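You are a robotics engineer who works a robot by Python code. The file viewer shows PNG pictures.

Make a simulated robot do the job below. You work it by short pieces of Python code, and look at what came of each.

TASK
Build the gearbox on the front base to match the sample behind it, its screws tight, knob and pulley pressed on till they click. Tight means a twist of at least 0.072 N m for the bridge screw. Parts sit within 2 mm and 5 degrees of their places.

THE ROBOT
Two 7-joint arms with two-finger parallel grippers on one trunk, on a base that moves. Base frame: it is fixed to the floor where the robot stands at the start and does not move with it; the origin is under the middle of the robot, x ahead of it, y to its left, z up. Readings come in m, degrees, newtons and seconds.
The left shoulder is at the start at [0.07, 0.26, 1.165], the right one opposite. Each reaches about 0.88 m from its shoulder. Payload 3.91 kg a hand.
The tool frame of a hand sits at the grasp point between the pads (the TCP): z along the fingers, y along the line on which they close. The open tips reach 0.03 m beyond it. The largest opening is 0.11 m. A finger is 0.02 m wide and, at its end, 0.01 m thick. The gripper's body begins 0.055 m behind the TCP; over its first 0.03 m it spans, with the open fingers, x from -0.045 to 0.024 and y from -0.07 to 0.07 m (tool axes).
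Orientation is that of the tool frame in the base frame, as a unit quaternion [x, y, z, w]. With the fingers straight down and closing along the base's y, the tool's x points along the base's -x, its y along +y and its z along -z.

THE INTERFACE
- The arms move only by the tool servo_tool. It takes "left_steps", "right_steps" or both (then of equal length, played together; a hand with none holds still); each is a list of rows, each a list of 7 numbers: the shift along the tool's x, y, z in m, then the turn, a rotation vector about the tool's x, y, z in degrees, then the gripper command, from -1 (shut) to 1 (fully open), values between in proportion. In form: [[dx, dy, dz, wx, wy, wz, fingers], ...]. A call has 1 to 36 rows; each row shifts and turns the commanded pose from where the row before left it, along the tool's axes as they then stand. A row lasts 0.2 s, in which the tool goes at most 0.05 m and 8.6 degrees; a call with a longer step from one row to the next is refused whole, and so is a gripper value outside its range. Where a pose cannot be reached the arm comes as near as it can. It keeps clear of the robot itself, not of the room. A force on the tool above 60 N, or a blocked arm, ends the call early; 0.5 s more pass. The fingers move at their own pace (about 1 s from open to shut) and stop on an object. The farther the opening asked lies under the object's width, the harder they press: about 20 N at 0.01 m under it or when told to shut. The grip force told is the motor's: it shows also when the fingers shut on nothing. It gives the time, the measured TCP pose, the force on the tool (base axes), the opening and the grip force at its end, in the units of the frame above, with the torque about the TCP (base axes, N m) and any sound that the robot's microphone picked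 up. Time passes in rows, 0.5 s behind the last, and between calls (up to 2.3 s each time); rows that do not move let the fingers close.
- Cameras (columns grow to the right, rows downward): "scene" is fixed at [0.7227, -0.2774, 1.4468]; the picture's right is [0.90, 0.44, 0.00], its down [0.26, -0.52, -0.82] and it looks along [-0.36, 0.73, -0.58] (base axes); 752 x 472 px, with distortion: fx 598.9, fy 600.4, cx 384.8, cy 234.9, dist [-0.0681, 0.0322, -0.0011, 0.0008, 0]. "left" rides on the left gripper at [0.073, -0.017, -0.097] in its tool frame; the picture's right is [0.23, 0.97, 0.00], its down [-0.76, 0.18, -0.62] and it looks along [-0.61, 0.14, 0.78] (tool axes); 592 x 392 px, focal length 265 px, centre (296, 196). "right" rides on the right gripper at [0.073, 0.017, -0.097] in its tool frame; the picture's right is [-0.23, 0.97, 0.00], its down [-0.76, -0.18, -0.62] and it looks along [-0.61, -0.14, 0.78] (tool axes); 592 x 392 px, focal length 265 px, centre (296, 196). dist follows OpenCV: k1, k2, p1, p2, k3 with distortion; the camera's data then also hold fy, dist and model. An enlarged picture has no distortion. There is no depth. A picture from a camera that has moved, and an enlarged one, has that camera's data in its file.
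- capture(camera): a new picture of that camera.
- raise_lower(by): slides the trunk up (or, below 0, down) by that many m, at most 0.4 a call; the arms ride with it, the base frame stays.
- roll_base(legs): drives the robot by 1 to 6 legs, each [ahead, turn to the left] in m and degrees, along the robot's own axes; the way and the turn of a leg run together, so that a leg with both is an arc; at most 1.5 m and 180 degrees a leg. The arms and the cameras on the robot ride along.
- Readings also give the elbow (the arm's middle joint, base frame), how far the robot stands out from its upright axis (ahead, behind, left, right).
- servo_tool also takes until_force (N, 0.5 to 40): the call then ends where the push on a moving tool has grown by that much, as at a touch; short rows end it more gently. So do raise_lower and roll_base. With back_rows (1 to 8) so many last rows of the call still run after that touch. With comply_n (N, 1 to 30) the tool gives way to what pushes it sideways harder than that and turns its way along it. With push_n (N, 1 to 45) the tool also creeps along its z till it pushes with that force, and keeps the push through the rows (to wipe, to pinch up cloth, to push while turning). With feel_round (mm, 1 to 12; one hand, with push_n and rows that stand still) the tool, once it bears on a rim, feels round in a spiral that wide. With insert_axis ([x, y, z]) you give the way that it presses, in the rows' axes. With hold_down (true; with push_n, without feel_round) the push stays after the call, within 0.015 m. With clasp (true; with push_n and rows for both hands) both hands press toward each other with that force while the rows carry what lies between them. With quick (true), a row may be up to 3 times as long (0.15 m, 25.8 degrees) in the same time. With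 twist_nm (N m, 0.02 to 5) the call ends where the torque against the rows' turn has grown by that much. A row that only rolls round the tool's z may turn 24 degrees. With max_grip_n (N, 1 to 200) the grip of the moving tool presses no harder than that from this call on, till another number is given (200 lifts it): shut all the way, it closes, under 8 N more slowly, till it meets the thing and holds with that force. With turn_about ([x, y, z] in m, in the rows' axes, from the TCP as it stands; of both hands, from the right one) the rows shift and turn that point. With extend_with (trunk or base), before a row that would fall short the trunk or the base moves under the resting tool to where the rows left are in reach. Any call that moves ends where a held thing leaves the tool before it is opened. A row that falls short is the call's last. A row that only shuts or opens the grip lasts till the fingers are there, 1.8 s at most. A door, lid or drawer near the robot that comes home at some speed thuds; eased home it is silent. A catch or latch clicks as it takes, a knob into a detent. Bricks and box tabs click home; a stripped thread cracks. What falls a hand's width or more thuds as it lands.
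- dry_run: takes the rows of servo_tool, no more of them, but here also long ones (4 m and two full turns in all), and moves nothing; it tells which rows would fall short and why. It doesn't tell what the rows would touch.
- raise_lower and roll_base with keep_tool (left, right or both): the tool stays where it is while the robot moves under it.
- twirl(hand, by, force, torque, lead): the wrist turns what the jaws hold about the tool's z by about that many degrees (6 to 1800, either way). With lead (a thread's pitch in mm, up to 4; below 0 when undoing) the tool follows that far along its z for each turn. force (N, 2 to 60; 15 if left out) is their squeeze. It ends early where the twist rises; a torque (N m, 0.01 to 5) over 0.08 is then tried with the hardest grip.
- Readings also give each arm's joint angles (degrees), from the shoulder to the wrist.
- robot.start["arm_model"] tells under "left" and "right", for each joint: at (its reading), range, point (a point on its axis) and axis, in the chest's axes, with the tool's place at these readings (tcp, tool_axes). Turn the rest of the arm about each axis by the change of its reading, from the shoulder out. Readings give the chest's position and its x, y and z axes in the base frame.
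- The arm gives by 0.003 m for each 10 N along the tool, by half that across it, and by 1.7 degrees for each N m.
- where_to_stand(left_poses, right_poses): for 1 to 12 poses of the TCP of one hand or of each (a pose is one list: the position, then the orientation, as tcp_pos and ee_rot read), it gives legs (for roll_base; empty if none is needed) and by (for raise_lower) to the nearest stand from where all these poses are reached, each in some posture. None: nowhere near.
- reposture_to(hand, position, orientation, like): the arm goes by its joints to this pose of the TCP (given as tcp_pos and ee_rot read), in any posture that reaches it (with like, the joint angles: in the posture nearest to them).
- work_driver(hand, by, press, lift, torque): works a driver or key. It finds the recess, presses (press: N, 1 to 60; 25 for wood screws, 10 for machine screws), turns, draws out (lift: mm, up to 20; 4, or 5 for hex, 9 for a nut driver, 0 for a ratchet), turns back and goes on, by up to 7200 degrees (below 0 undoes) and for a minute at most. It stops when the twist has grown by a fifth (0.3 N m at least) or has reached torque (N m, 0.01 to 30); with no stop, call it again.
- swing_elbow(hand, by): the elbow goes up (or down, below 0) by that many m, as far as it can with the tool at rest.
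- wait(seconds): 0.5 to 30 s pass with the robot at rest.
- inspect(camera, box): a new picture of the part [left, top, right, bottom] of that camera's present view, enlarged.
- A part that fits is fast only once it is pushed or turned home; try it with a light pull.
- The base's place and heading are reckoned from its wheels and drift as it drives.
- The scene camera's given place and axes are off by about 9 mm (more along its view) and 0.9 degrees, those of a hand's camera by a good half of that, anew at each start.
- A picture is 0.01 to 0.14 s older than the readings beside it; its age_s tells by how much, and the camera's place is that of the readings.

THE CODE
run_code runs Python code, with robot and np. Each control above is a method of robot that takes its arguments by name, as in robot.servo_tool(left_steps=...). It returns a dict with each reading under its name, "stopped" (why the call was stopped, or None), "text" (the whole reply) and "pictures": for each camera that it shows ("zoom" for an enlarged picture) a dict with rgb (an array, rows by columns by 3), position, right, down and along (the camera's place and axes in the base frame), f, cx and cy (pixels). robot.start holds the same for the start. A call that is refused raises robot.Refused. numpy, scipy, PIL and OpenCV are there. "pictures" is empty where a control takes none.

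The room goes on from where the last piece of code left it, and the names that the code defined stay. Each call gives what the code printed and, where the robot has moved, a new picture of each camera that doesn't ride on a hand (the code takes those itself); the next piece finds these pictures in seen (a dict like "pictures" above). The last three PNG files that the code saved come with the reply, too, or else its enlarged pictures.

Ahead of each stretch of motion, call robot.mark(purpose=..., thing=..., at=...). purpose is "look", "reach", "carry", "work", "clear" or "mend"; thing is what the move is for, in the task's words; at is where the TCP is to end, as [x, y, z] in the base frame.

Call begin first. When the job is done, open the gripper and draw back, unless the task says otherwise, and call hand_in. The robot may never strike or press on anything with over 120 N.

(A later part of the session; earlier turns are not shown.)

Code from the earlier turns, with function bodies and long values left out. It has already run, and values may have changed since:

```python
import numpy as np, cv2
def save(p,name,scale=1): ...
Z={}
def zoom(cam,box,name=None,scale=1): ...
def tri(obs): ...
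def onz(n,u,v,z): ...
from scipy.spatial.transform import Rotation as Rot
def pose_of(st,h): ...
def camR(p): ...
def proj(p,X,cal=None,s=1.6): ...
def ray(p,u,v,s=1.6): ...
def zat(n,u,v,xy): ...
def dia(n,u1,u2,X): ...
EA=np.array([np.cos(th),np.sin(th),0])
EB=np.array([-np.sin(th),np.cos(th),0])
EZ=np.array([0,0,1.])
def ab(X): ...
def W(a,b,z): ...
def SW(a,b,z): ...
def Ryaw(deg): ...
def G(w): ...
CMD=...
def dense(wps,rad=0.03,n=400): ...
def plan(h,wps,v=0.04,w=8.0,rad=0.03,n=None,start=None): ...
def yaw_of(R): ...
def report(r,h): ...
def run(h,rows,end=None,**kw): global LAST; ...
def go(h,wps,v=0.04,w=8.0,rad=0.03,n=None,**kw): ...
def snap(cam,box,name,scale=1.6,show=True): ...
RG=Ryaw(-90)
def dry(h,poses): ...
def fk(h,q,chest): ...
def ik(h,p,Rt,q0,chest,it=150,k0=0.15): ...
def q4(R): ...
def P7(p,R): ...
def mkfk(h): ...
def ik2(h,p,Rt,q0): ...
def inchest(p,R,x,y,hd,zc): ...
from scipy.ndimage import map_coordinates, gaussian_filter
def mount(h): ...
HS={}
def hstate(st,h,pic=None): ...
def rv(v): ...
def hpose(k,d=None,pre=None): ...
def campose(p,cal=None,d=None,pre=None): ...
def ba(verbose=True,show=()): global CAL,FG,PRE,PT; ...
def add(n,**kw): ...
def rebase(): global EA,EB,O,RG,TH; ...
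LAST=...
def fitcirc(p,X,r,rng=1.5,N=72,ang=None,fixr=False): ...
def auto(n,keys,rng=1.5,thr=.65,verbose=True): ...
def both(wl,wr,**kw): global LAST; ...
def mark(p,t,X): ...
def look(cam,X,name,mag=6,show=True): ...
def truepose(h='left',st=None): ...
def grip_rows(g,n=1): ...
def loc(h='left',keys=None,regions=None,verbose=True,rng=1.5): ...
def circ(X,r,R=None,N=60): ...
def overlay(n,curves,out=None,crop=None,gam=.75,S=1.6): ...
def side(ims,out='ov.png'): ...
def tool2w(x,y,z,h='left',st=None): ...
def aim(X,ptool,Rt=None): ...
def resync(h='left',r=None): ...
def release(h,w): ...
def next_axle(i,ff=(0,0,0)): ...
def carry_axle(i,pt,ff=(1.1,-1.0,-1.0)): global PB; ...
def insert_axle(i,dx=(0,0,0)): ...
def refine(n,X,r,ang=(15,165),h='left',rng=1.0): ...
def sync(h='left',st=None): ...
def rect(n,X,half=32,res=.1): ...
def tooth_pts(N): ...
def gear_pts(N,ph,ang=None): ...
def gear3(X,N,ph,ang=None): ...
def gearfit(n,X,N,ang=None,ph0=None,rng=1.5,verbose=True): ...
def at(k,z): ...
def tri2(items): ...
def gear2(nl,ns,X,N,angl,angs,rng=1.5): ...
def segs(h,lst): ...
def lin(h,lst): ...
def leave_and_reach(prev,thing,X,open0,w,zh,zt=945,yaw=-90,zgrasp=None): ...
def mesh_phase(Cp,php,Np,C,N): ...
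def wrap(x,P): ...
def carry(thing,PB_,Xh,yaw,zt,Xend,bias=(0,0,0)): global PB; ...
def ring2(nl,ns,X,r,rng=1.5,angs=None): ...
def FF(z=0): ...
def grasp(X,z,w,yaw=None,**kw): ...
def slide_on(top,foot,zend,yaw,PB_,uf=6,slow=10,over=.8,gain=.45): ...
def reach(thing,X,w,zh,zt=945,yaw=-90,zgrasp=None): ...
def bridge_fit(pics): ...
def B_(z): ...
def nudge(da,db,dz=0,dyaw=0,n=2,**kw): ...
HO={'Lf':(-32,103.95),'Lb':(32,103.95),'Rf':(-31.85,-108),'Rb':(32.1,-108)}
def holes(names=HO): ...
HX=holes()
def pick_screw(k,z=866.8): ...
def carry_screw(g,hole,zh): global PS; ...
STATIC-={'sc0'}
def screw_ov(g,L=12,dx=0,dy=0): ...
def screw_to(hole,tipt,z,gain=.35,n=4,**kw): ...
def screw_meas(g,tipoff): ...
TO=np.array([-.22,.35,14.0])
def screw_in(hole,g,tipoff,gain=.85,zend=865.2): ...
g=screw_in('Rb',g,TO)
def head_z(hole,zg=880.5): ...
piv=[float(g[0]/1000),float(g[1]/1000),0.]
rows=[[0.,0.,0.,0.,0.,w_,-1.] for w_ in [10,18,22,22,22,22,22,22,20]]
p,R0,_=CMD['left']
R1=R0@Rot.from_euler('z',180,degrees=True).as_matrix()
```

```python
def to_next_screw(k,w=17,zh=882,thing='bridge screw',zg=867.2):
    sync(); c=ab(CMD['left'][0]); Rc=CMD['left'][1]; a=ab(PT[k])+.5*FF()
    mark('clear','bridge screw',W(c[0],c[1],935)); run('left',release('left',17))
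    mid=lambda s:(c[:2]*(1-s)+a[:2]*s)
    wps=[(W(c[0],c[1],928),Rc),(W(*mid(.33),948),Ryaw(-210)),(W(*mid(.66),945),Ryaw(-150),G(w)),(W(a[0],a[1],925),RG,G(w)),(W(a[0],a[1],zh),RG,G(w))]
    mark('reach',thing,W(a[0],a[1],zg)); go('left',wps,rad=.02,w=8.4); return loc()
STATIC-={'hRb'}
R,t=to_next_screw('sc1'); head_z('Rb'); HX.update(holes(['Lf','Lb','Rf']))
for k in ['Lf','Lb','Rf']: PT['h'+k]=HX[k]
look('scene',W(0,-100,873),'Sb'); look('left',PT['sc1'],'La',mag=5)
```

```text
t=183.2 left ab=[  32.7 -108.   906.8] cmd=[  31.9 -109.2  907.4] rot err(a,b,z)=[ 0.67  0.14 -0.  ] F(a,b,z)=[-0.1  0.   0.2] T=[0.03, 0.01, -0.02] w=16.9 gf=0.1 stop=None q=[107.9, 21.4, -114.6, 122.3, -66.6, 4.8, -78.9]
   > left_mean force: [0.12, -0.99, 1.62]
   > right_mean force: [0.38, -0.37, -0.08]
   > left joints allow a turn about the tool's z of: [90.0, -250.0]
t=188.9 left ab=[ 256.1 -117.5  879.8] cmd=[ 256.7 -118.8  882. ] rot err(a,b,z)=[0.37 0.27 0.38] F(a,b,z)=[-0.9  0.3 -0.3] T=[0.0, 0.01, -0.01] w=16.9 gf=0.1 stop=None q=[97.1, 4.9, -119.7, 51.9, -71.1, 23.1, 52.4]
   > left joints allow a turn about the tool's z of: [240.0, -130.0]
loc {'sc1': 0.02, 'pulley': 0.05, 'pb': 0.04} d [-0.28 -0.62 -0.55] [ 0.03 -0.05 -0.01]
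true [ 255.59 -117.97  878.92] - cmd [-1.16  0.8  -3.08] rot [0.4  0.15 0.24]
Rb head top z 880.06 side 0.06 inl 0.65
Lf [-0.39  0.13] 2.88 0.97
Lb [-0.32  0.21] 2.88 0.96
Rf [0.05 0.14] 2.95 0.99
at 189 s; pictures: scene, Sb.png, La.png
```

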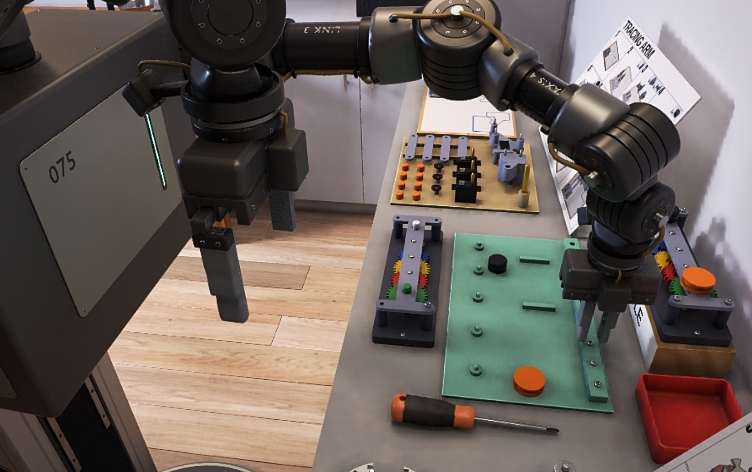

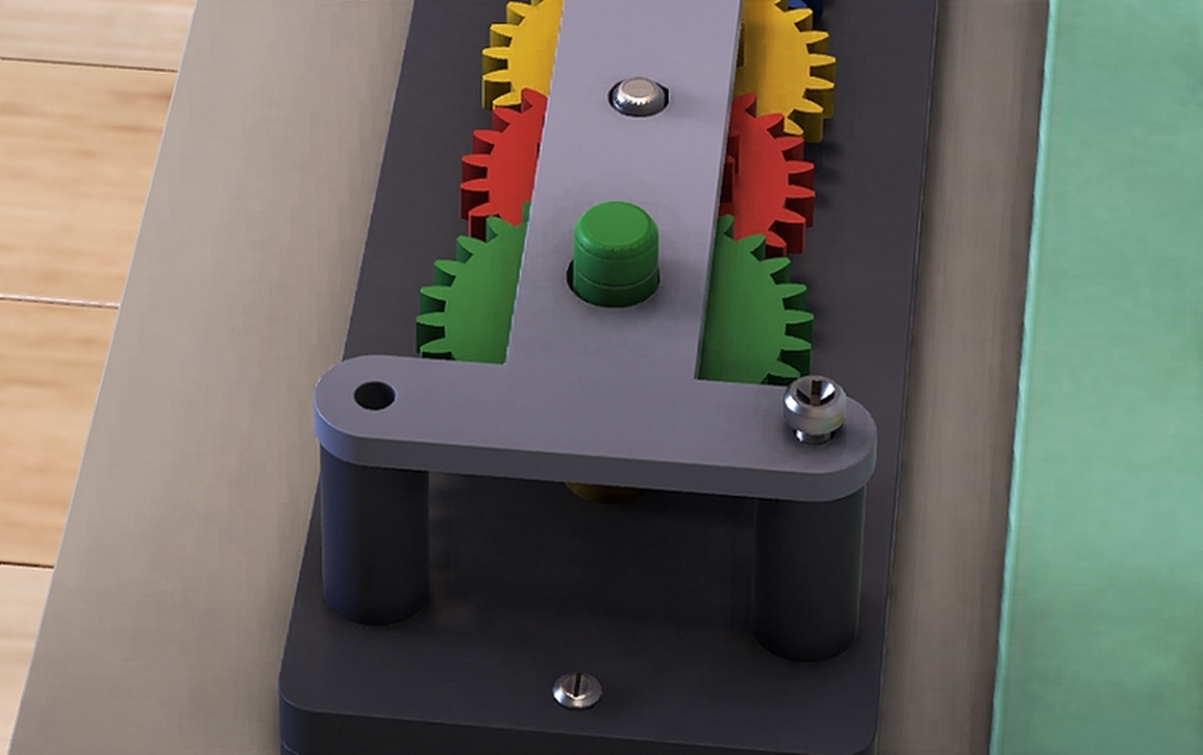

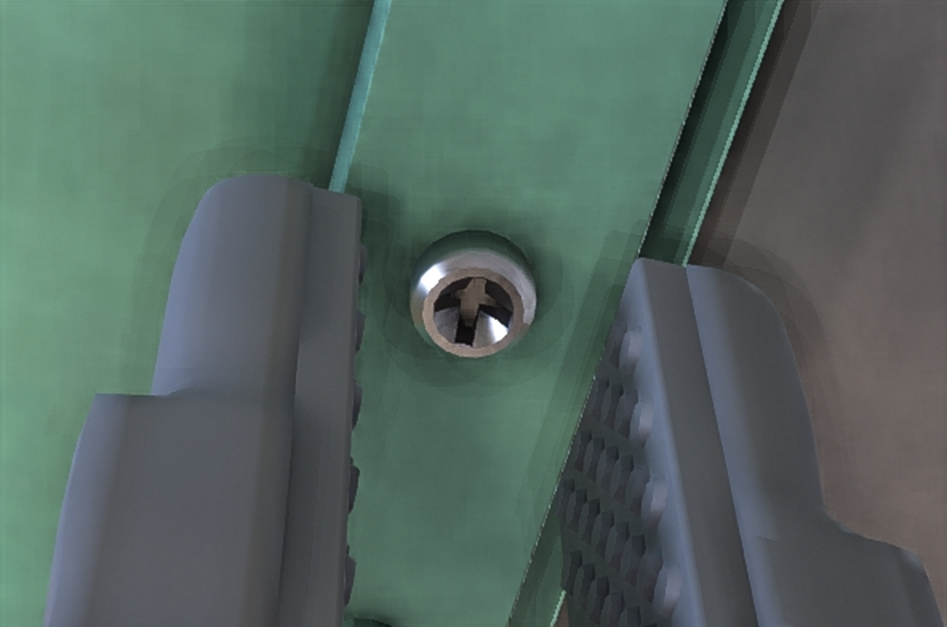

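```python
STATIC-={'sc1'}
g=pick_screw('sc1')
assert .007<LAST['left_gripper_width']<.0095
dry('left',[(W(256,-118,945),RG),(W(-32,104,945),RG),(W(-32,104,905),RG),(W(-32,104,905),Ryaw(-180)),(W(-32,104,905),Ryaw(-270))])
R,t=carry_screw(g,'Lf',888)
g=screw_meas(np.array([g[0],-.15,26.3]),np.array([0,0,14.])); screw_ov(g,10)
```

```text
t=190.9 left ab=[ 256.5 -116.9  868.6] cmd=[ 256.2 -118.6  866.8] rot err(a,b,z)=[-0.13  0.19  0.22] F(a,b,z)=[-0.1  0.8  1.7] T=[0.01, 0.0, 0.01] w=8.0 gf=19.7 stop=None q=[95.9, 4.9, -119.7, 51.1, -70.1, 22.8, 52.1]
   > left joints allow a turn about the tool's z of: [240.0, -130.0]
loc {'pb': 0.01} d [ 0.51 -0.18 -0.07] [ 0.   -0.01  0.04]
true [ 257.27 -117.64  868.25] - cmd [1.03 0.95 1.45] rot [-0.14  0.15  0.27]
expected in tool [-0.99 -0.75 27.05]
every row is in reach
t=194.8 left ab=[-31.  105.9 918. ] cmd=[-31.6 105.8 918. ] rot err(a,b,z)=[ 0.29 -0.21 -0.45] F(a,b,z)=[ 0.   0.  -0.2] T=[0.02, 0.01, -0.02] w=7.9 gf=20.2 stop=None q=[118.4, 59.3, -124.6, 138.8, -73.3, 1.8, 78.4]
   > left joints allow a turn about the tool's z of: [250.0, -90.0]
loc {'hLb': 0.09, 'pr': 0.14, 'pe': 0.08} d [-0.42 -0.13  0.92] [ 0.05 -0.    0.04]
true [-31.47 105.95 918.19] - cmd [0.14 0.18 0.19] rot [ 0.28 -0.23 -0.39]
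head by hand cam [-31.27 105.49 891.89] 0.86 by scene [-31.09 104.27 891.89] 0.85
shift [ 0.09 -0.37 -0.56]
head in tool [-0.59  0.1  26.3 ] tip [-31.14 105.26 877.44]
at 195 s; pictures: scene, La.png, Sa.png, ov.png
```

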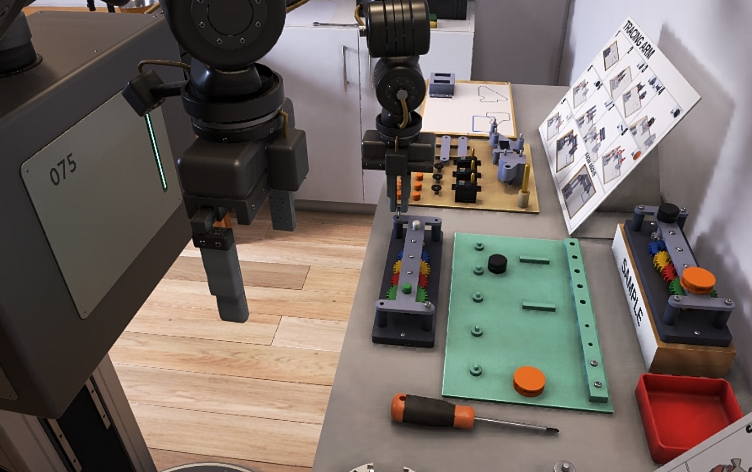

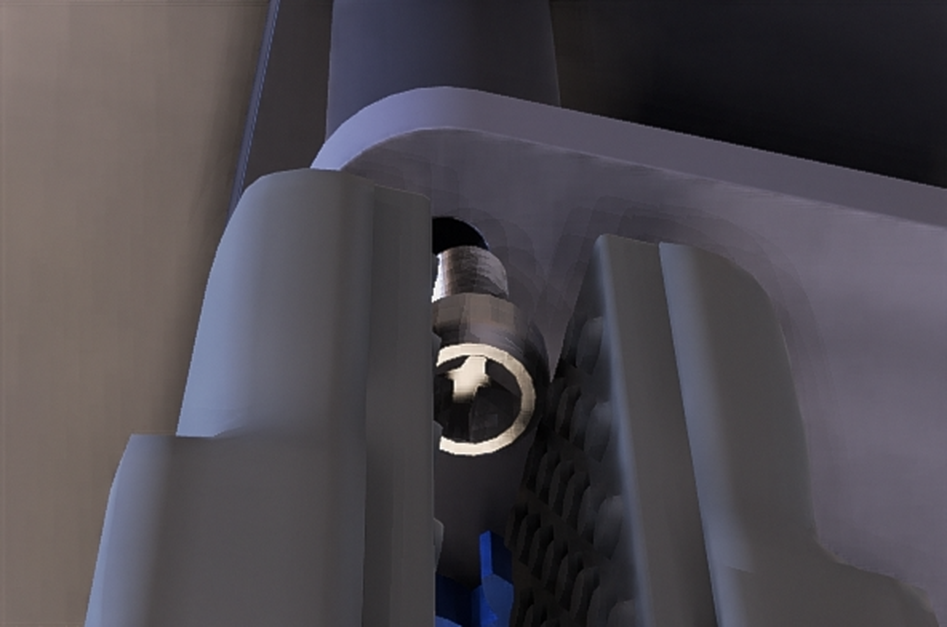

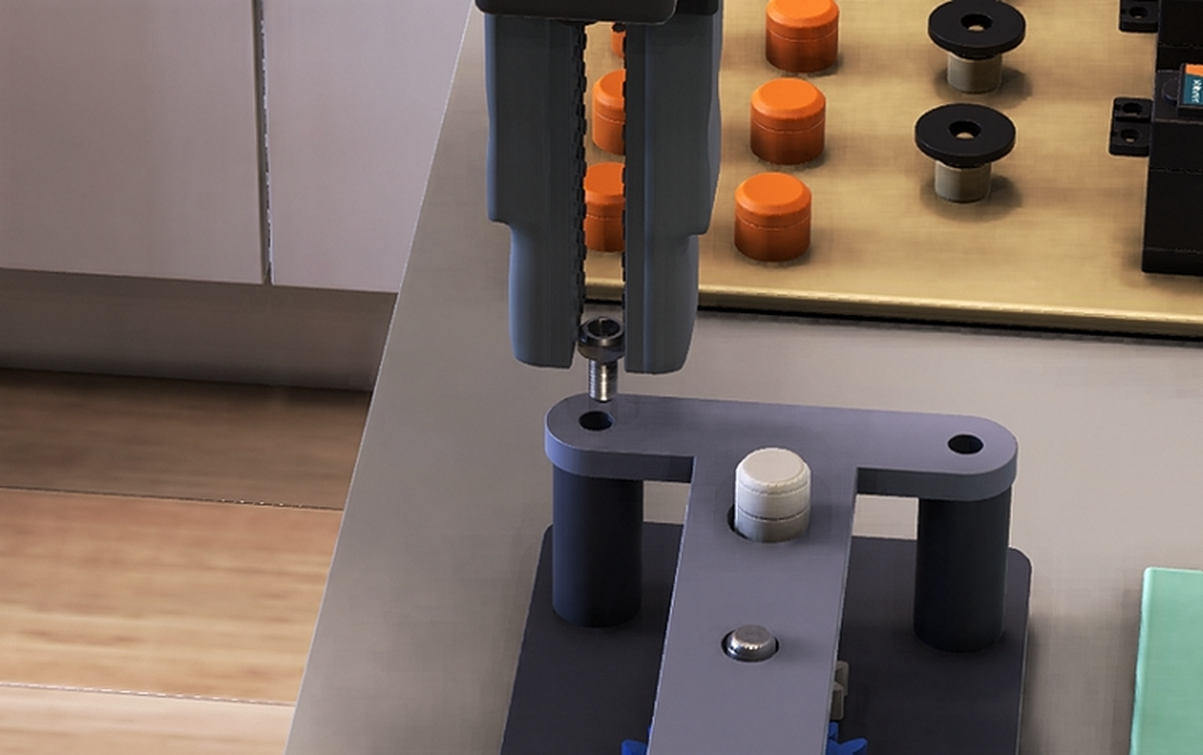

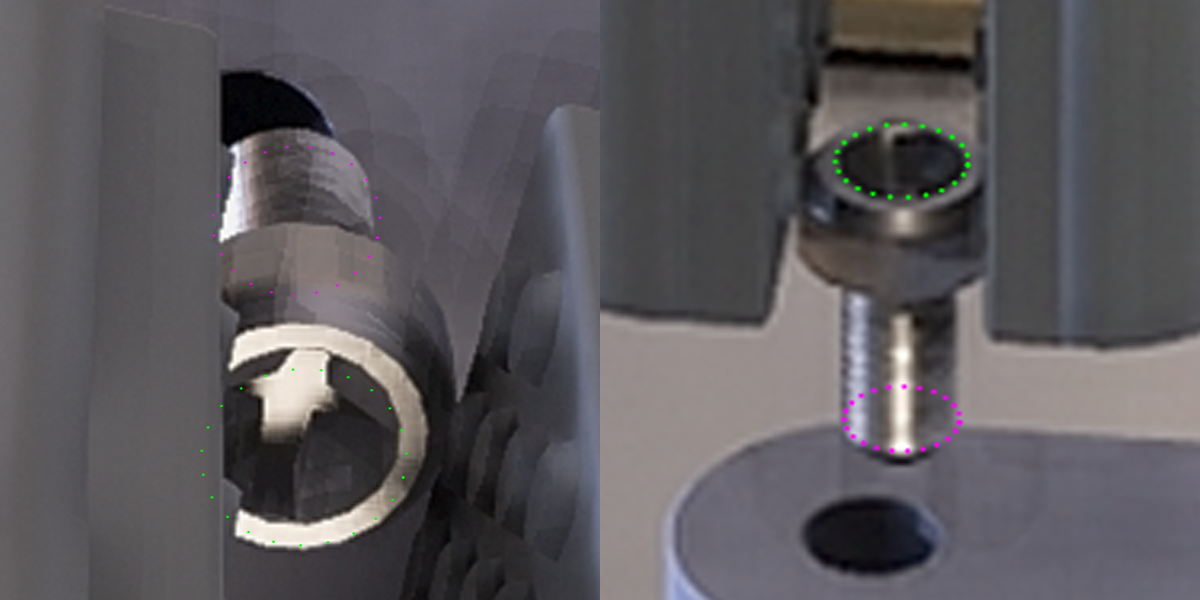

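```python
def screw_tri(g0):
    R,t=hpose(hstate(LAST,'left')); best=None
    for dx in (-.8,-.4,0,.4,.8):
        f=fitcirc(Z['La'],tool2w(g0[0]+dx,g0[1],g0[2]),2.85,.45,ang=(-110,130),fixr=True)
        if best is None or f[2]>best[2]: best=f
    f1=best; best=None
    for db in (-1,-.5,0,.5,1):
        f=fitcirc(Z['Sa'],f1[0]+EB*db/1000,2.8,.5,fixr=True)
        if best is None or f[2]>best[2]: best=f
    C=tri2([('La',f1[0]),('Sa',best[0])]); g=R.T@(C-t)*1000; print('head',ab(C).round(2),'in tool',g.round(2),round(f1[2],2),round(best[2],2)); return g
R,t=loc(); g=screw_tri([-1,0,27.1]); screw_ov(g,10,0,-.1); print(ab(tool2w(g[0],g[1],g[2]+14)))
```

```text
loc {'hLb': 0.09, 'pr': 0.14, 'pe': 0.08} d [-0.41 -0.14  0.91] [ 0.06 -0.    0.04]
true [-31.47 105.94 918.18] - cmd [0.14 0.17 0.18] rot [ 0.29 -0.23 -0.39]
head [-31.18 105.06 891.38] in tool [-1.01  0.18 26.8 ] 1.0 1.0
[-31.1266 105.1309 877.3821]
at 195 s; pictures: ov.png
```

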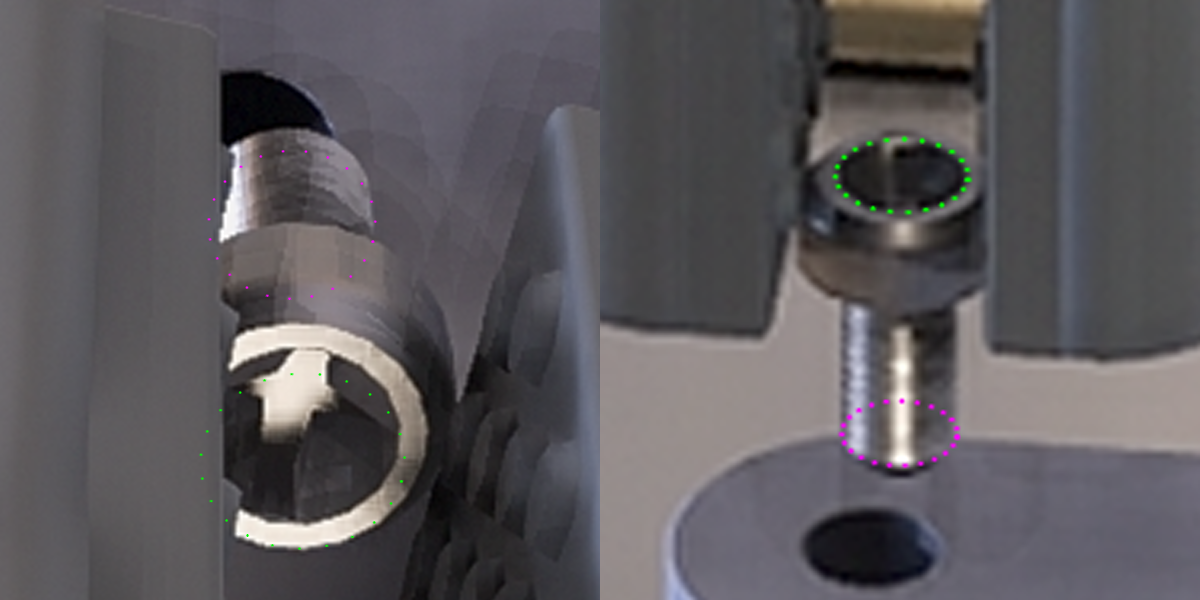

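```python
def ringsearch(n,X,radii,rng=2.0,ang=(0,360),res=.05):
    half=max(radii)+rng+1; im=gaussian_filter(np.sqrt(rect(n,X,half,res).astype(float)),(2,2,0)); gy,gx=np.gradient(im,axis=(0,1)); gy=-gy
    th=np.radians(np.linspace(*ang,60,endpoint=False)); U=np.c_[np.cos(th),np.sin(th)]
    def sc(x):
        s=0
        for r in radii:
            Q=U*r+x; co=[(half-Q[:,1])/res-.5,(Q[:,0]+half)/res-.5]
            g=np.stack([map_coordinates(gx[...,k],co,order=1)*U[:,0]+map_coordinates(gy[...,k],co,order=1)*U[:,1] for k in range(3)],1); s+=np.sqrt(np.linalg.norm(g,axis=1)).mean()
        return s
    gr=np.arange(-rng,rng+.01,.15); S=[(sc(np.array([a,b])),a,b) for a in gr for b in gr]; _,a,b=max(S)
    from scipy.optimize import minimize
    x0=np.array([a,b]); r=minimize(lambda x:-sc(x),x0,method='Nelder-Mead',options=dict(xatol=.005,fatol=1e-6,initial_simplex=np.r_[[x0],x0+.08*np.eye(2)]))
    return np.asarray(X)+(r.x[0]*EA+r.x[1]*EB)/1000,-r.fun/np.median([s[0] for s in S])
def screw_tri(g0):
    R,t=hpose(hstate(LAST,'left')); c1,s1=ringsearch('La',tool2w(*g0),[2.85,3.72],1.8,(-110,130)); c2,s2=ringsearch('Sa',c1,[2.8,3.75],1.8)
    C=tri2([('La',c1),('Sa',c2)]); g=R.T@(C-t)*1000; print('head',ab(C).round(2),'in tool',g.round(2),round(s1,2),round(s2,2)); return g
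g=screw_tri([-1,0,27.1]); screw_ov(g,10,0,-.1); print(ab(tool2w(g[0],g[1],g[2]+14)))
```

```text
head [-31.37 105.6  891.01] in tool [-0.48 -0.01 27.17] 2.84 1.57
[-31.3095 105.6701 877.0125]
at 195 s; pictures: ov.png
```

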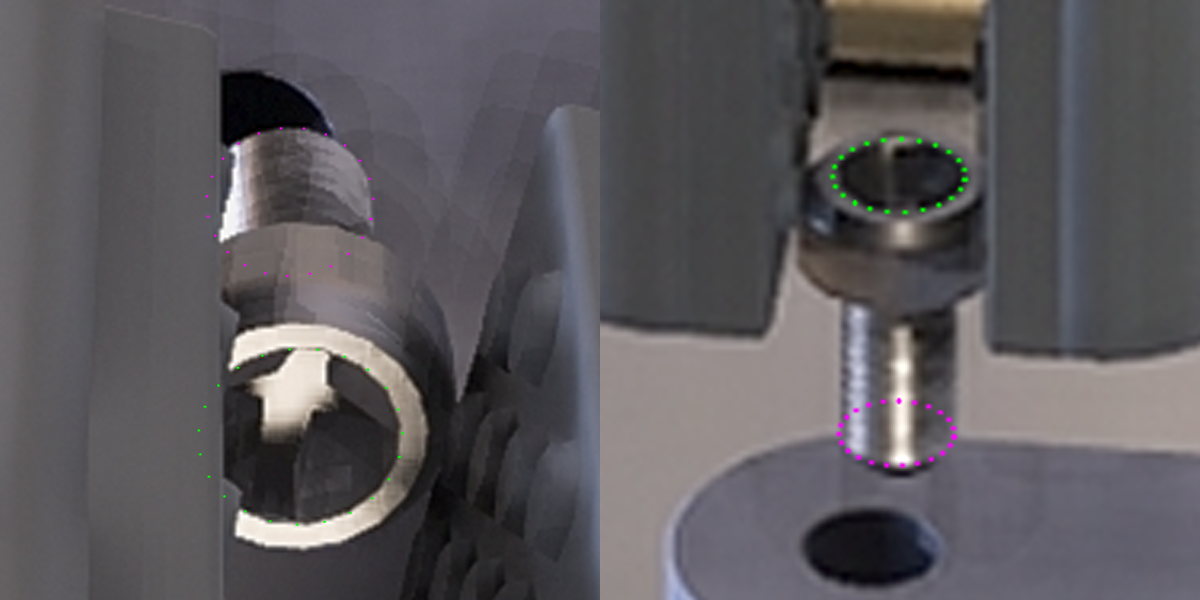

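```python
def screw_in(hole,g,tipoff,gain=.85,zend=865.3):
    sync(); p,Rn,_=CMD['left']; tip=ab(tool2w(*(g+tipoff))); h=(ab(PT['h'+hole])[:2]*.7+np.array(HO[hole])*.3); d=(h-tip[:2])*gain; sh=(d[0]*EA+d[1]*EB)/1000
    dz=tip[2]-zend
    rows,e=lin('left',[(p+sh-[0,0,max(0,tip[2]-874.3)/1000],Rn,1),(p+sh-[0,0,dz/1000],Rn,6)])
    r=run('left',rows,e,until_force=3); R,t=loc()
    look('left',tool2w(0,0,33),'La',mag=6,show=False); look('scene',tool2w(0,0,33),'Sa'); return screw_tri(g)
def screw_near(hole,g,tipoff,gain=.75):
    sync(); tip=ab(tool2w(*(g+tipoff))); h=(ab(PT['h'+hole])[:2]*.7+np.array(HO[hole])*.3); d=(h-tip[:2])*gain
    nudge(d[0],d[1],min(0,875-tip[2]),n=2); R,t=loc()
    look('left',tool2w(0,0,36),'La',mag=6,show=False); look('scene',tool2w(0,0,38),'Sa',show=False)
    g=screw_tri(g); tip=ab(tool2w(*(g+tipoff))); print('tip',tip.round(2),'off',(tip[:2]-h).round(2)); return g
def start_thread(hole,g):
    z0=head_z(hole); sync(); mark('work','bridge screw',CMD['left'][0]-[0,0,.0004])
    piv=[float(g[0]/1000),float(g[1]/1000),0.]
    rows=[[0.,0.,0.,0.,0.,w_,-1.] for w_ in [10,18,22,22,22,22,22,22,20]]
    p,R0,_=CMD['left']; R1=R0@Rot.from_euler('z',180,degrees=True).as_matrix()
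    run('left',rows,[p+R0@piv-R1@piv,R1,-1.],turn_about=piv,push_n=3); loc(); z1=head_z(hole); look('scene',tool2w(0,0,33),'Sb'); return z0-z1
def head_z(hole,zg=880.5):
    X=W(*HO[hole],zg); look('scene',X,'Sh',show=False); c,s=ringsearch('Sh',X,[2.8,3.75],2.0)
    z,e=zat('Sh',*proj(Z['Sh'],c),X); print(hole,'head top z',round(z*1000,2),'side',round(e*1000,2),'score',round(s,2)); return z*1000
TO=np.array([0,-.05,14.])
g=screw_near('Lf',g,TO); g=screw_in('Lf',g,TO); H=ab(tool2w(*g))
if H[2]<881.6 and np.abs(H[:2]-HO['Lf']).max()<1.0: print('sank',start_thread('Lf',g))
```

```text
t=195.5 left ab=[-31.6 105.  916.2] cmd=[-32.2 104.7 916.2] rot err(a,b,z)=[ 0.01  0.02 -0.06] F(a,b,z)=[ 0.1 -0.3  0.8] T=[0.02, 0.05, 0.0] w=7.9 gf=20.2 stop=None q=[118.0, 59.0, -124.6, 138.7, -73.1, 1.5, 78.6]
   > left joints allow a turn about the tool's z of: [250.0, -90.0]
loc {'hLb': 0.08, 'pr': 0.12, 'pe': 0.07} d [-0.18  0.06  0.84] [ 0.06 -0.    0.04]
true [-31.11 105.06 917.03] - cmd [1.05 0.35 0.86] rot [-0.01 -0.02  0.01]
head [-30.88 104.58 889.59] in tool [-0.62  0.11 27.44] 2.83 1.66
tip [-30.87 104.65 875.59] off [1.4  0.61]
t=197.4 left ab=[-32.4 105.6 907.8] cmd=[-32.3 104.5 906.7] rot err(a,b,z)=[ 0.01  0.03 -0.07] F(a,b,z)=[ 0.2 -0.6  0.3] T=[0.02, -0.02, 0.01] w=8.0 gf=20.1 stop=stopped in row 7 (left hand): the force on the tool changed by as much as was asked; the commanded pose now lies on the row's line, as far along as the tool got q=[116.4, 59.0, -124.8, 138.6, -72.5, -0.1, 78.5]
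   > left joints allow a turn about the tool's z of: [250.0, -90.0]
   > stopped in row 7 (left hand): the force on the tool changed by as much as was asked; the commanded pose now lies on the row's line, as far along as the tool got
loc {'hLb': 0.08, 'pr': 0.1, 'pe': 0.05} d [-0.44 -0.66  1.27] [ 0.04 -0.02  0.03]
true [-32.26 104.66 908.57] - cmd [0.04 0.12 1.83] rot [ 0.01 -0.02 -0.  ]
head [-32.04 103.92 880.61] in tool [-0.89  0.1  27.95] 2.81 1.73
Lf head top z 880.59 side 0.12 score 1.56
t=199.8 left ab=[-30.6 103.8 908.3] cmd=[-32.1 102.9 908.6] rot err(a,b,z)=[-0.15  0.08 -0.22] F(a,b,z)=[-0.  -1.4  1. ] T=[-0.01, -0.02, 0.03] w=8.0 gf=19.9 stop=None q=[108.1, 60.9, -112.6, 138.9, -79.3, 0.5, -101.0]
   > left joints allow a turn about the tool's z of: [70.0, -270.0]
loc {'hLb': 0.08, 'pr': 0.06} d [-0.66 -0.65 -0.41] [ 0.03 -0.02  0.04]
true [-32.03 103.34 907.2 ] - cmd [ 0.04  0.45 -1.36] rot [-0.1   0.07 -0.21]
Lf head top z 880.23 side 0.12 score 1.7
sank 0.3615262618335464
at 200 s; pictures: scene, Sa.png, Sb.png
```

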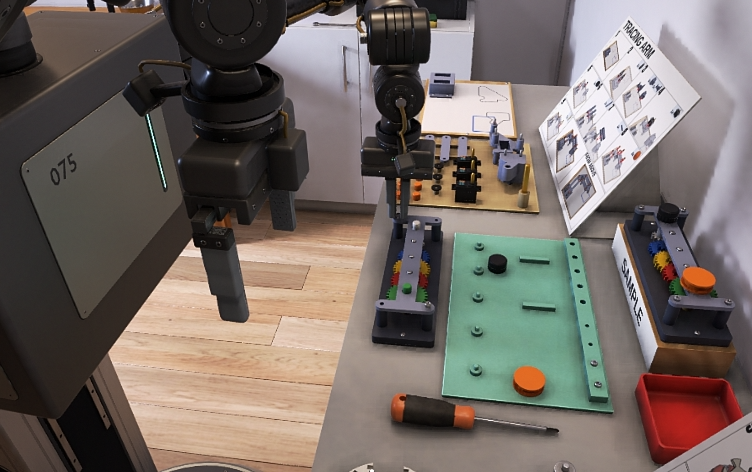

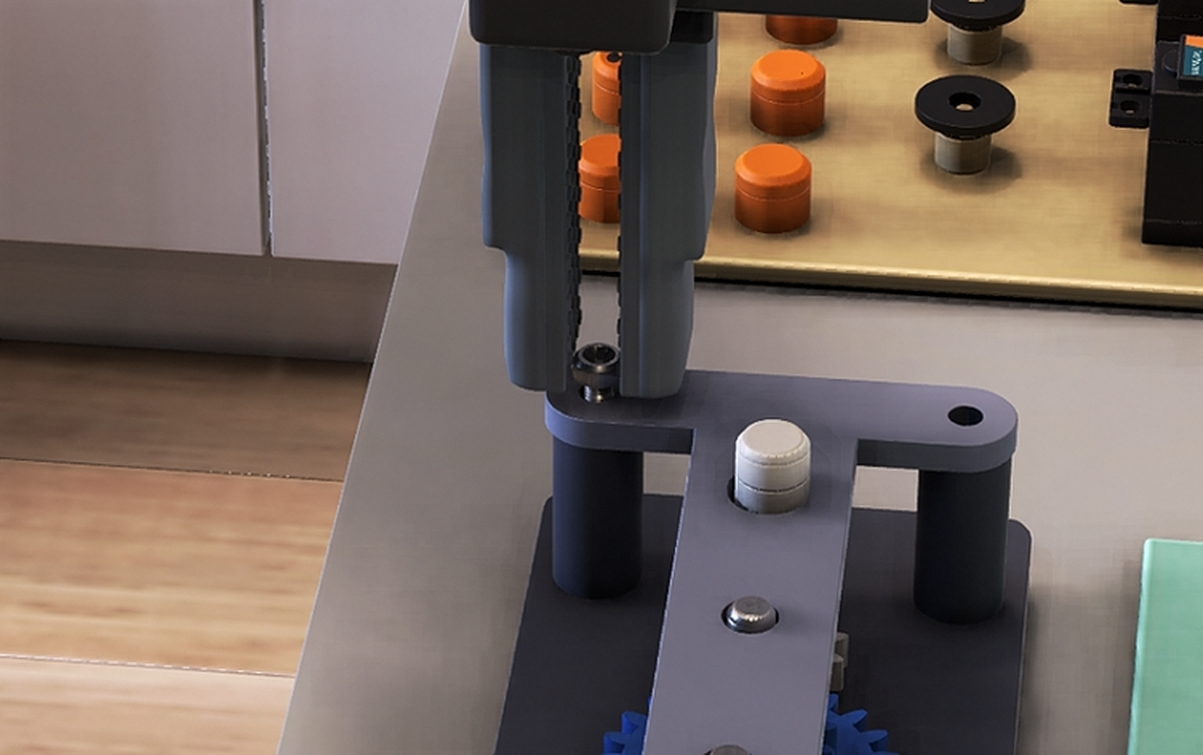

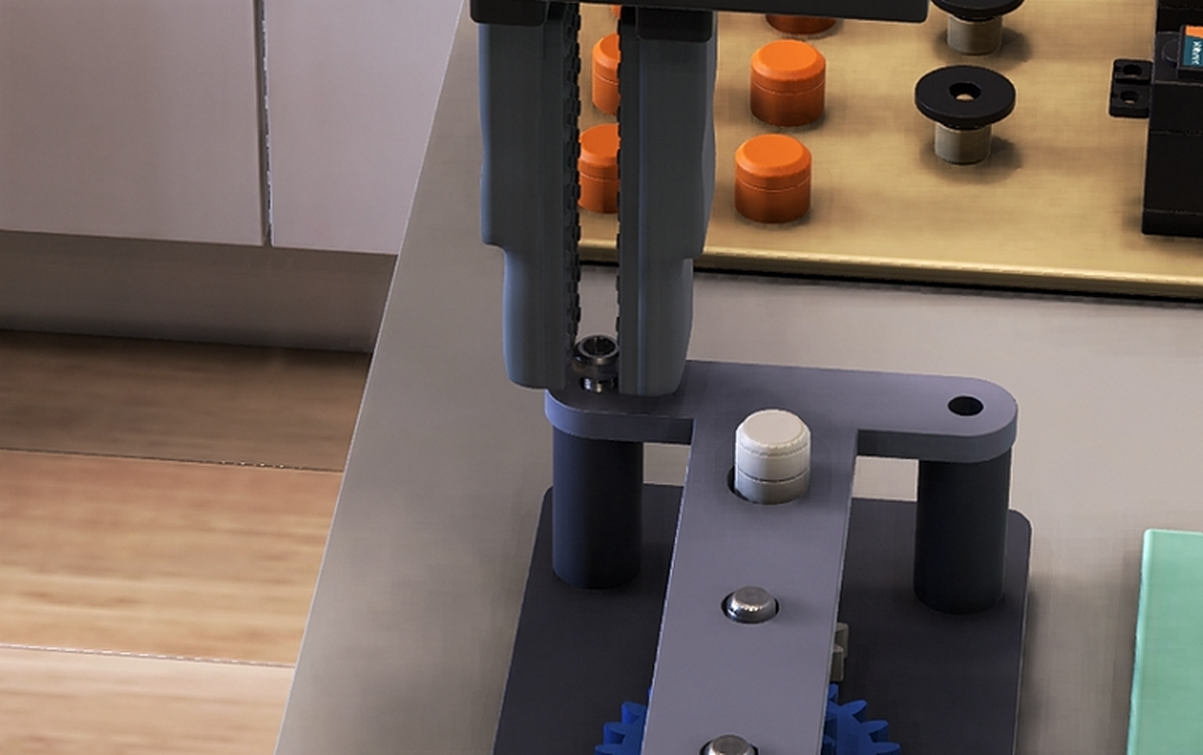

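```python
STATIC-={'hLf'}
dry('left',[(W(100,0,945),Ryaw(-180)),(W(256,-155,930),RG),(W(256,-155,867),RG),(W(255.5,-190.6,930),RG),(W(255.5,-190.6,867),RG)])
R,t=to_next_screw('sc2'); head_z('Lf'); HX.update(holes(['Lb','Rf']))
for k in ['Lb','Rf']: PT['h'+k]=HX[k]
STATIC-={'sc2'}
g=pick_screw('sc2',z=866.4)
assert .007<LAST['left_gripper_width']<.0095
R,t=carry_screw(g,'Lb',888)
g=screw_tri([g[0],-.1,g[2]]); screw_ov(g,10); print(ab(tool2w(g[0],g[1],g[2]+14)))
```

```text
every row is in reach
t=200.5 left ab=[-30.5 103.9 908.1] cmd=[-32.  103.3 907.2] rot err(a,b,z)=[ 0.01 -0.08  0.24] F(a,b,z)=[0.7 0.3 0.8] T=[-0.01, -0.01, 0.02] w=17.1 gf=0.1 stop=None q=[108.0, 61.0, -112.6, 138.8, -79.3, 0.5, -100.9]
   > left_mean force: [0.24, -0.13, 0.14]
   > right_mean force: [-0.25, -0.39, 0.13]
   > left joints allow a turn about the tool's z of: [70.0, -270.0]
t=206.1 left ab=[ 258.7 -152.1  882.1] cmd=[ 256.4 -154.2  882. ] rot err(a,b,z)=[-0.13  0.19  0.38] F(a,b,z)=[-0.1  0.1  0.2] T=[-0.02, 0.02, 0.0] w=17.1 gf=0.3 stop=None q=[97.3, -0.8, -122.3, 46.3, -70.6, 27.6, 53.4]
   > left joints allow a turn about the tool's z of: [240.0, -130.0]
loc {'sc2': 0.04, 'pulley': 0.03, 'pb': 0.04} d [ 0.27  0.35 -0.37] [-0.   -0.01  0.07]
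true [ 258.68 -152.84  881.15] - cmd [ 2.33  1.34 -0.85] rot [-0.16  0.21  0.48]
Lf head top z 880.25 side 0.17 score 1.47
Lb [-0.31  0.2 ] 2.88 0.99
Rf [0.05 0.16] 2.96 0.97
t=208.0 left ab=[ 255.2 -154.5  868.4] cmd=[ 256.8 -154.   866.4] rot err(a,b,z)=[-0.05 -0.32 -0.03] F(a,b,z)=[-0.6 -0.3  2. ] T=[0.01, 0.03, 0.01] w=8.2 gf=19.9 stop=None q=[96.1, -0.1, -121.4, 48.1, -69.5, 24.9, 54.3]
   > left joints allow a turn about the tool's z of: [240.0, -130.0]
loc {'pulley': 0.01} d [-0.4   0.08  0.  ] [ 0.    0.01 -0.01]
true [ 255.53 -154.23  867.84] - cmd [-1.24 -0.2   1.44] rot [-0.02 -0.31 -0.07]
expected in tool [-0.36  0.27 26.64]
t=211.7 left ab=[ 34.9 107.  917. ] cmd=[ 32.7 105.2 918. ] rot err(a,b,z)=[ 0.12  0.23 -0.03] F(a,b,z)=[ 0.5 -0.4  0.3] T=[0.0, 0.02, 0.03] w=8.2 gf=19.9 stop=None q=[115.3, 54.6, -123.1, 123.8, -72.3, 5.7, 69.0]
   > left joints allow a turn about the tool's z of: [240.0, -100.0]
loc {'pr': 0.07, 'k0': 0.03, 'k1': 0.08} d [ 0.84 -0.39 -0.48] [-0.04  0.1  -0.11]
true [ 35.04 105.56 917.04] - cmd [ 2.31  0.41 -0.96] rot [ 0.08  0.38 -0.21]
head [ 34.51 105.48 890.77] in tool [-0.12 -0.35 26.27] 2.79 1.57
[ 34.4219 105.4978 876.7746]
at 212 s; pictures: scene, La.png, Sa.png, ov.png
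```

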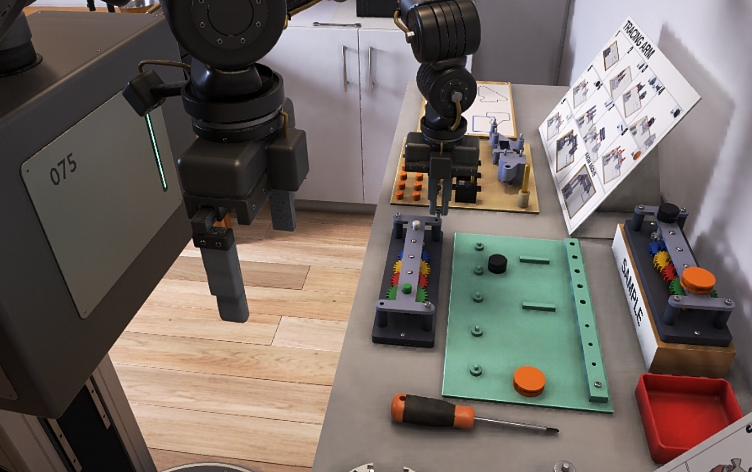

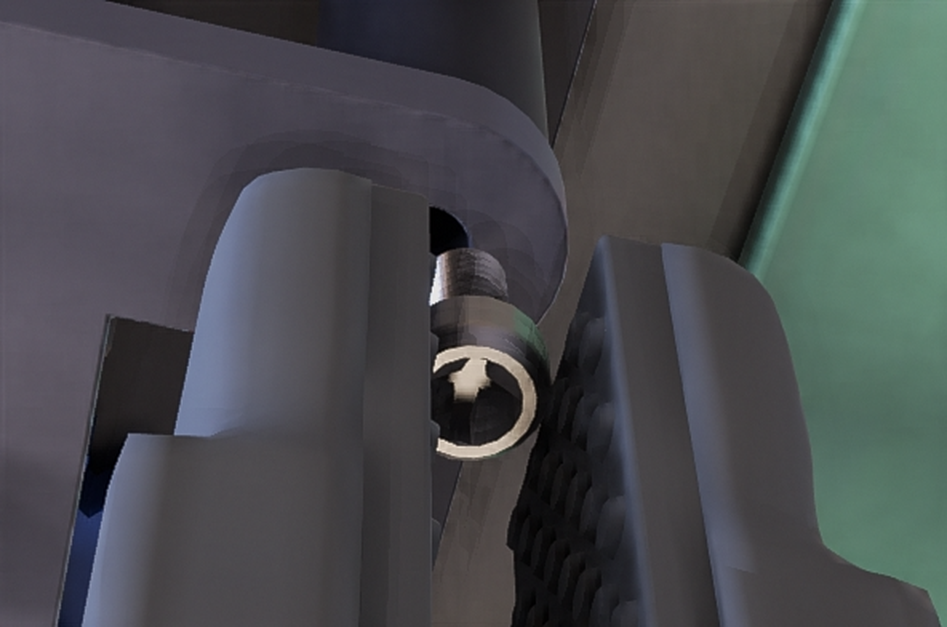

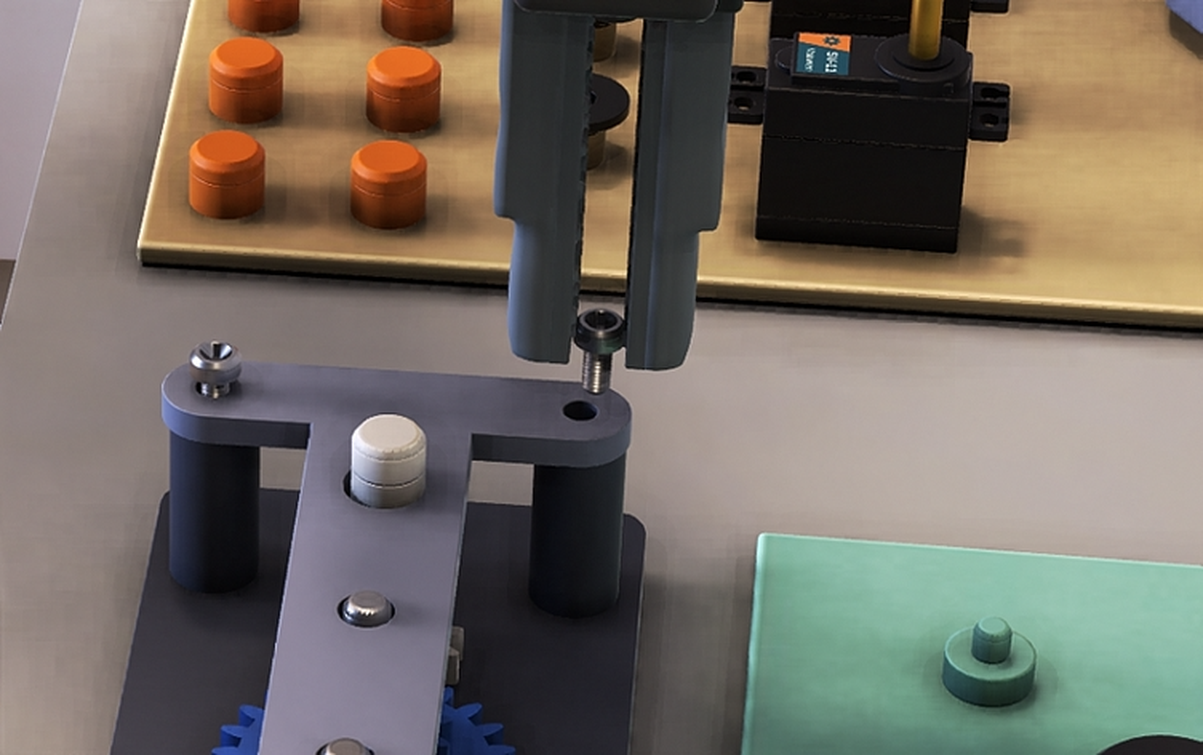

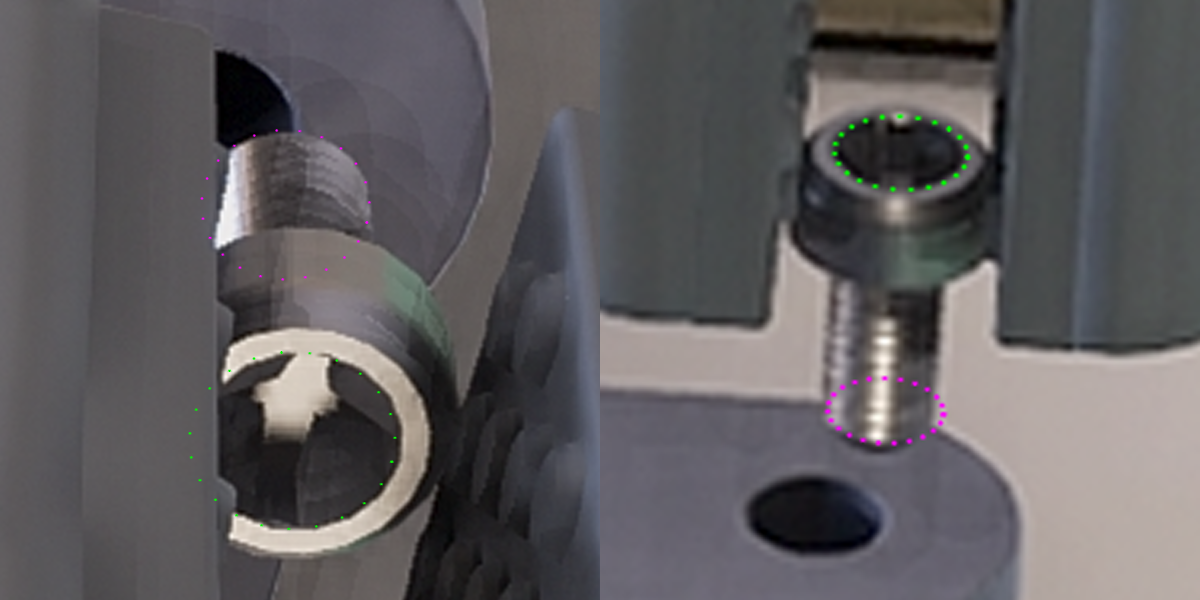

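```python
TO=np.array([0,-.1,14.])
g=screw_near('Lb',g,TO,gain=.85); g=screw_in('Lb',g,TO); H=ab(tool2w(*g))
if H[2]<881.6 and np.abs(H[:2]-HO['Lb']).max()<1.0: print('sank',start_thread('Lb',g))
```

```text
t=212.6 left ab=[ 32.4 106.1 916.3] cmd=[ 32.9 104.4 915.3] rot err(a,b,z)=[-0.12 -0.13  0.17] F(a,b,z)=[-0.4 -0.2  0.3] T=[0.01, 0.0, -0.01] w=8.2 gf=19.6 stop=None q=[115.9, 54.3, -124.6, 124.4, -71.1, 5.2, 69.6]
   > left joints allow a turn about the tool's z of: [240.0, -100.0]
loc {'pr': 0.04, 'k1': 0.03} d [ 0.61 -0.61 -0.06] [-0.03  0.02 -0.14]
true [ 32.68 104.43 915.25] - cmd [-0.2   0.06 -0.01] rot [-0.09 -0.06  0.01]
head [ 32.08 104.49 889.31] in tool [ 0.06 -0.45 25.95] 2.81 1.58
tip [ 31.9  104.48 875.31] off [0.12 0.4 ]
t=214.0 left ab=[ 32.3 103.  914.1] cmd=[ 32.6 104.1 905.2] rot err(a,b,z)=[-0.03 -0.07  0.16] F(a,b,z)=[0.2 0.3 0.5] T=[0.0, -0.03, 0.0] w=8.2 gf=20.1 stop=stopped in row 4 (left hand): the force on the tool changed by as much as was asked; the commanded pose now lies on the row's line, as far along as the tool got q=[115.4, 54.2, -124.5, 124.4, -70.9, 4.9, 69.7]
   > left joints allow a turn about the tool's z of: [240.0, -100.0]
   > stopped in row 4 (left hand): the force on the tool changed by as much as was asked; the commanded pose now lies on the row's line, as far along as the tool got
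loc {'hLb': 0.18, 'pr': 0.41, 'k1': 0.06, 'k2': 0.03} d [ 0.3  -0.47  0.11] [ 0.05  0.12 -0.03]
true [ 31.91 103.03 913.31] - cmd [-0.67 -1.06  8.06] rot [0.12 0.06 0.12]
head [ 31.51 103.05 887.18] in tool [-0.03 -0.22 26.13] 2.72 1.57
at 214 s; pictures: scene, Sa.png
```

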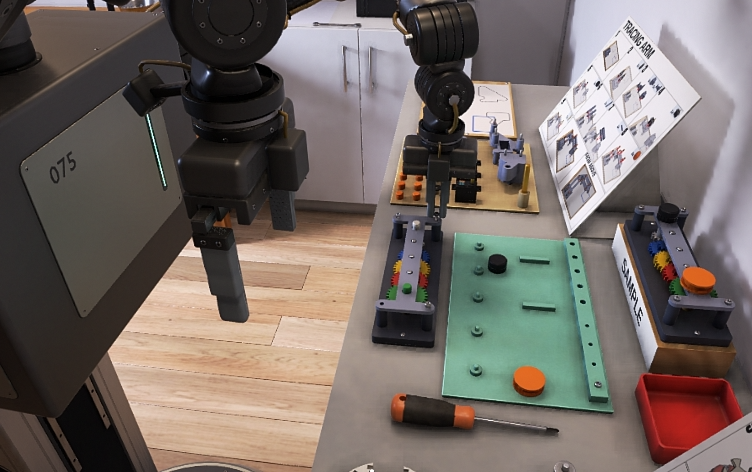

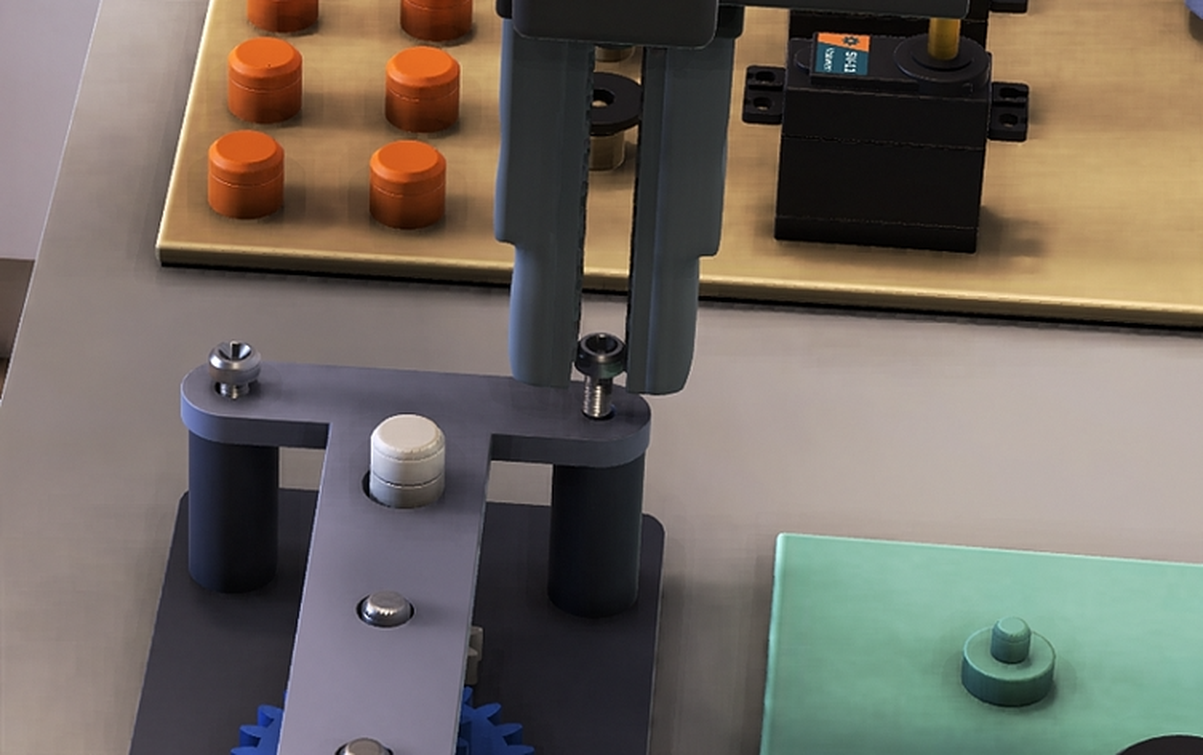

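```python
screw_ov(g,10,0,-.1)
mark('mend','bridge screw',aim(W(*HO['Lb'],880.6),g))
g=screw_in('Lb',g,TO,gain=.9); H=ab(tool2w(*g))
if H[2]<881.6 and np.abs(H[:2]-HO['Lb']).max()<1.0: print('sank',start_thread('Lb',g))
```

```text
t=216.0 left ab=[ 32.5 104.9 907.7] cmd=[ 32.3 103.9 905.4] rot err(a,b,z)=[-0.15 -0.13  0.04] F(a,b,z)=[-0.2 -0.6  1.2] T=[0.0, -0.02, 0.0] w=7.7 gf=20.1 stop=stopped in row 7 (left hand): the force on the tool changed by as much as was asked; the commanded pose now lies on the row's line, as far along as the tool got q=[114.4, 54.3, -124.6, 123.9, -70.6, 4.0, 69.2]
   > left joints allow a turn about the tool's z of: [240.0, -100.0]
   > stopped in row 7 (left hand): the force on the tool changed by as much as was asked; the commanded pose now lies on the row's line, as far along as the tool got
loc {'pr': 0.06, 'k1': 0.04, 'k2': 0.03} d [ 0.44  0.19 -0.69] [ 0.01  0.07 -0.13]
true [ 32.88 104.9  906.96] - cmd [0.56 0.96 1.53] rot [-0.1  -0.04 -0.1 ]
head [ 32.3  104.16 880.43] in tool [-0.75 -0.43 26.53] 2.92 1.65
Lb head top z 880.61 side 0.11 score 1.63
t=218.3 left ab=[ 32.2 102.7 907.1] cmd=[ 32.  103.4 907. ] rot err(a,b,z)=[-0.01 -0.34 -0.17] F(a,b,z)=[ 2.5 -1.2  3. ] T=[0.0, -0.09, -0.01] w=7.7 gf=19.9 stop=None q=[111.8, 55.1, -120.4, 124.3, -73.1, 3.4, -110.7]
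   > left joints allow a turn about the tool's z of: [60.0, -280.0]
loc {'pr': 0.02} d [-0.87  0.19 -0.02] [0.01 0.02 0.01]
true [ 32.2  103.37 907.12] - cmd [ 0.18 -0.04  0.16] rot [ 0.03 -0.28 -0.17]
Lb head top z 880.15 side 0.12 score 1.69
sank 0.4582205471108409
at 218 s; pictures: scene, ov.png, Sa.png, Sb.png
```

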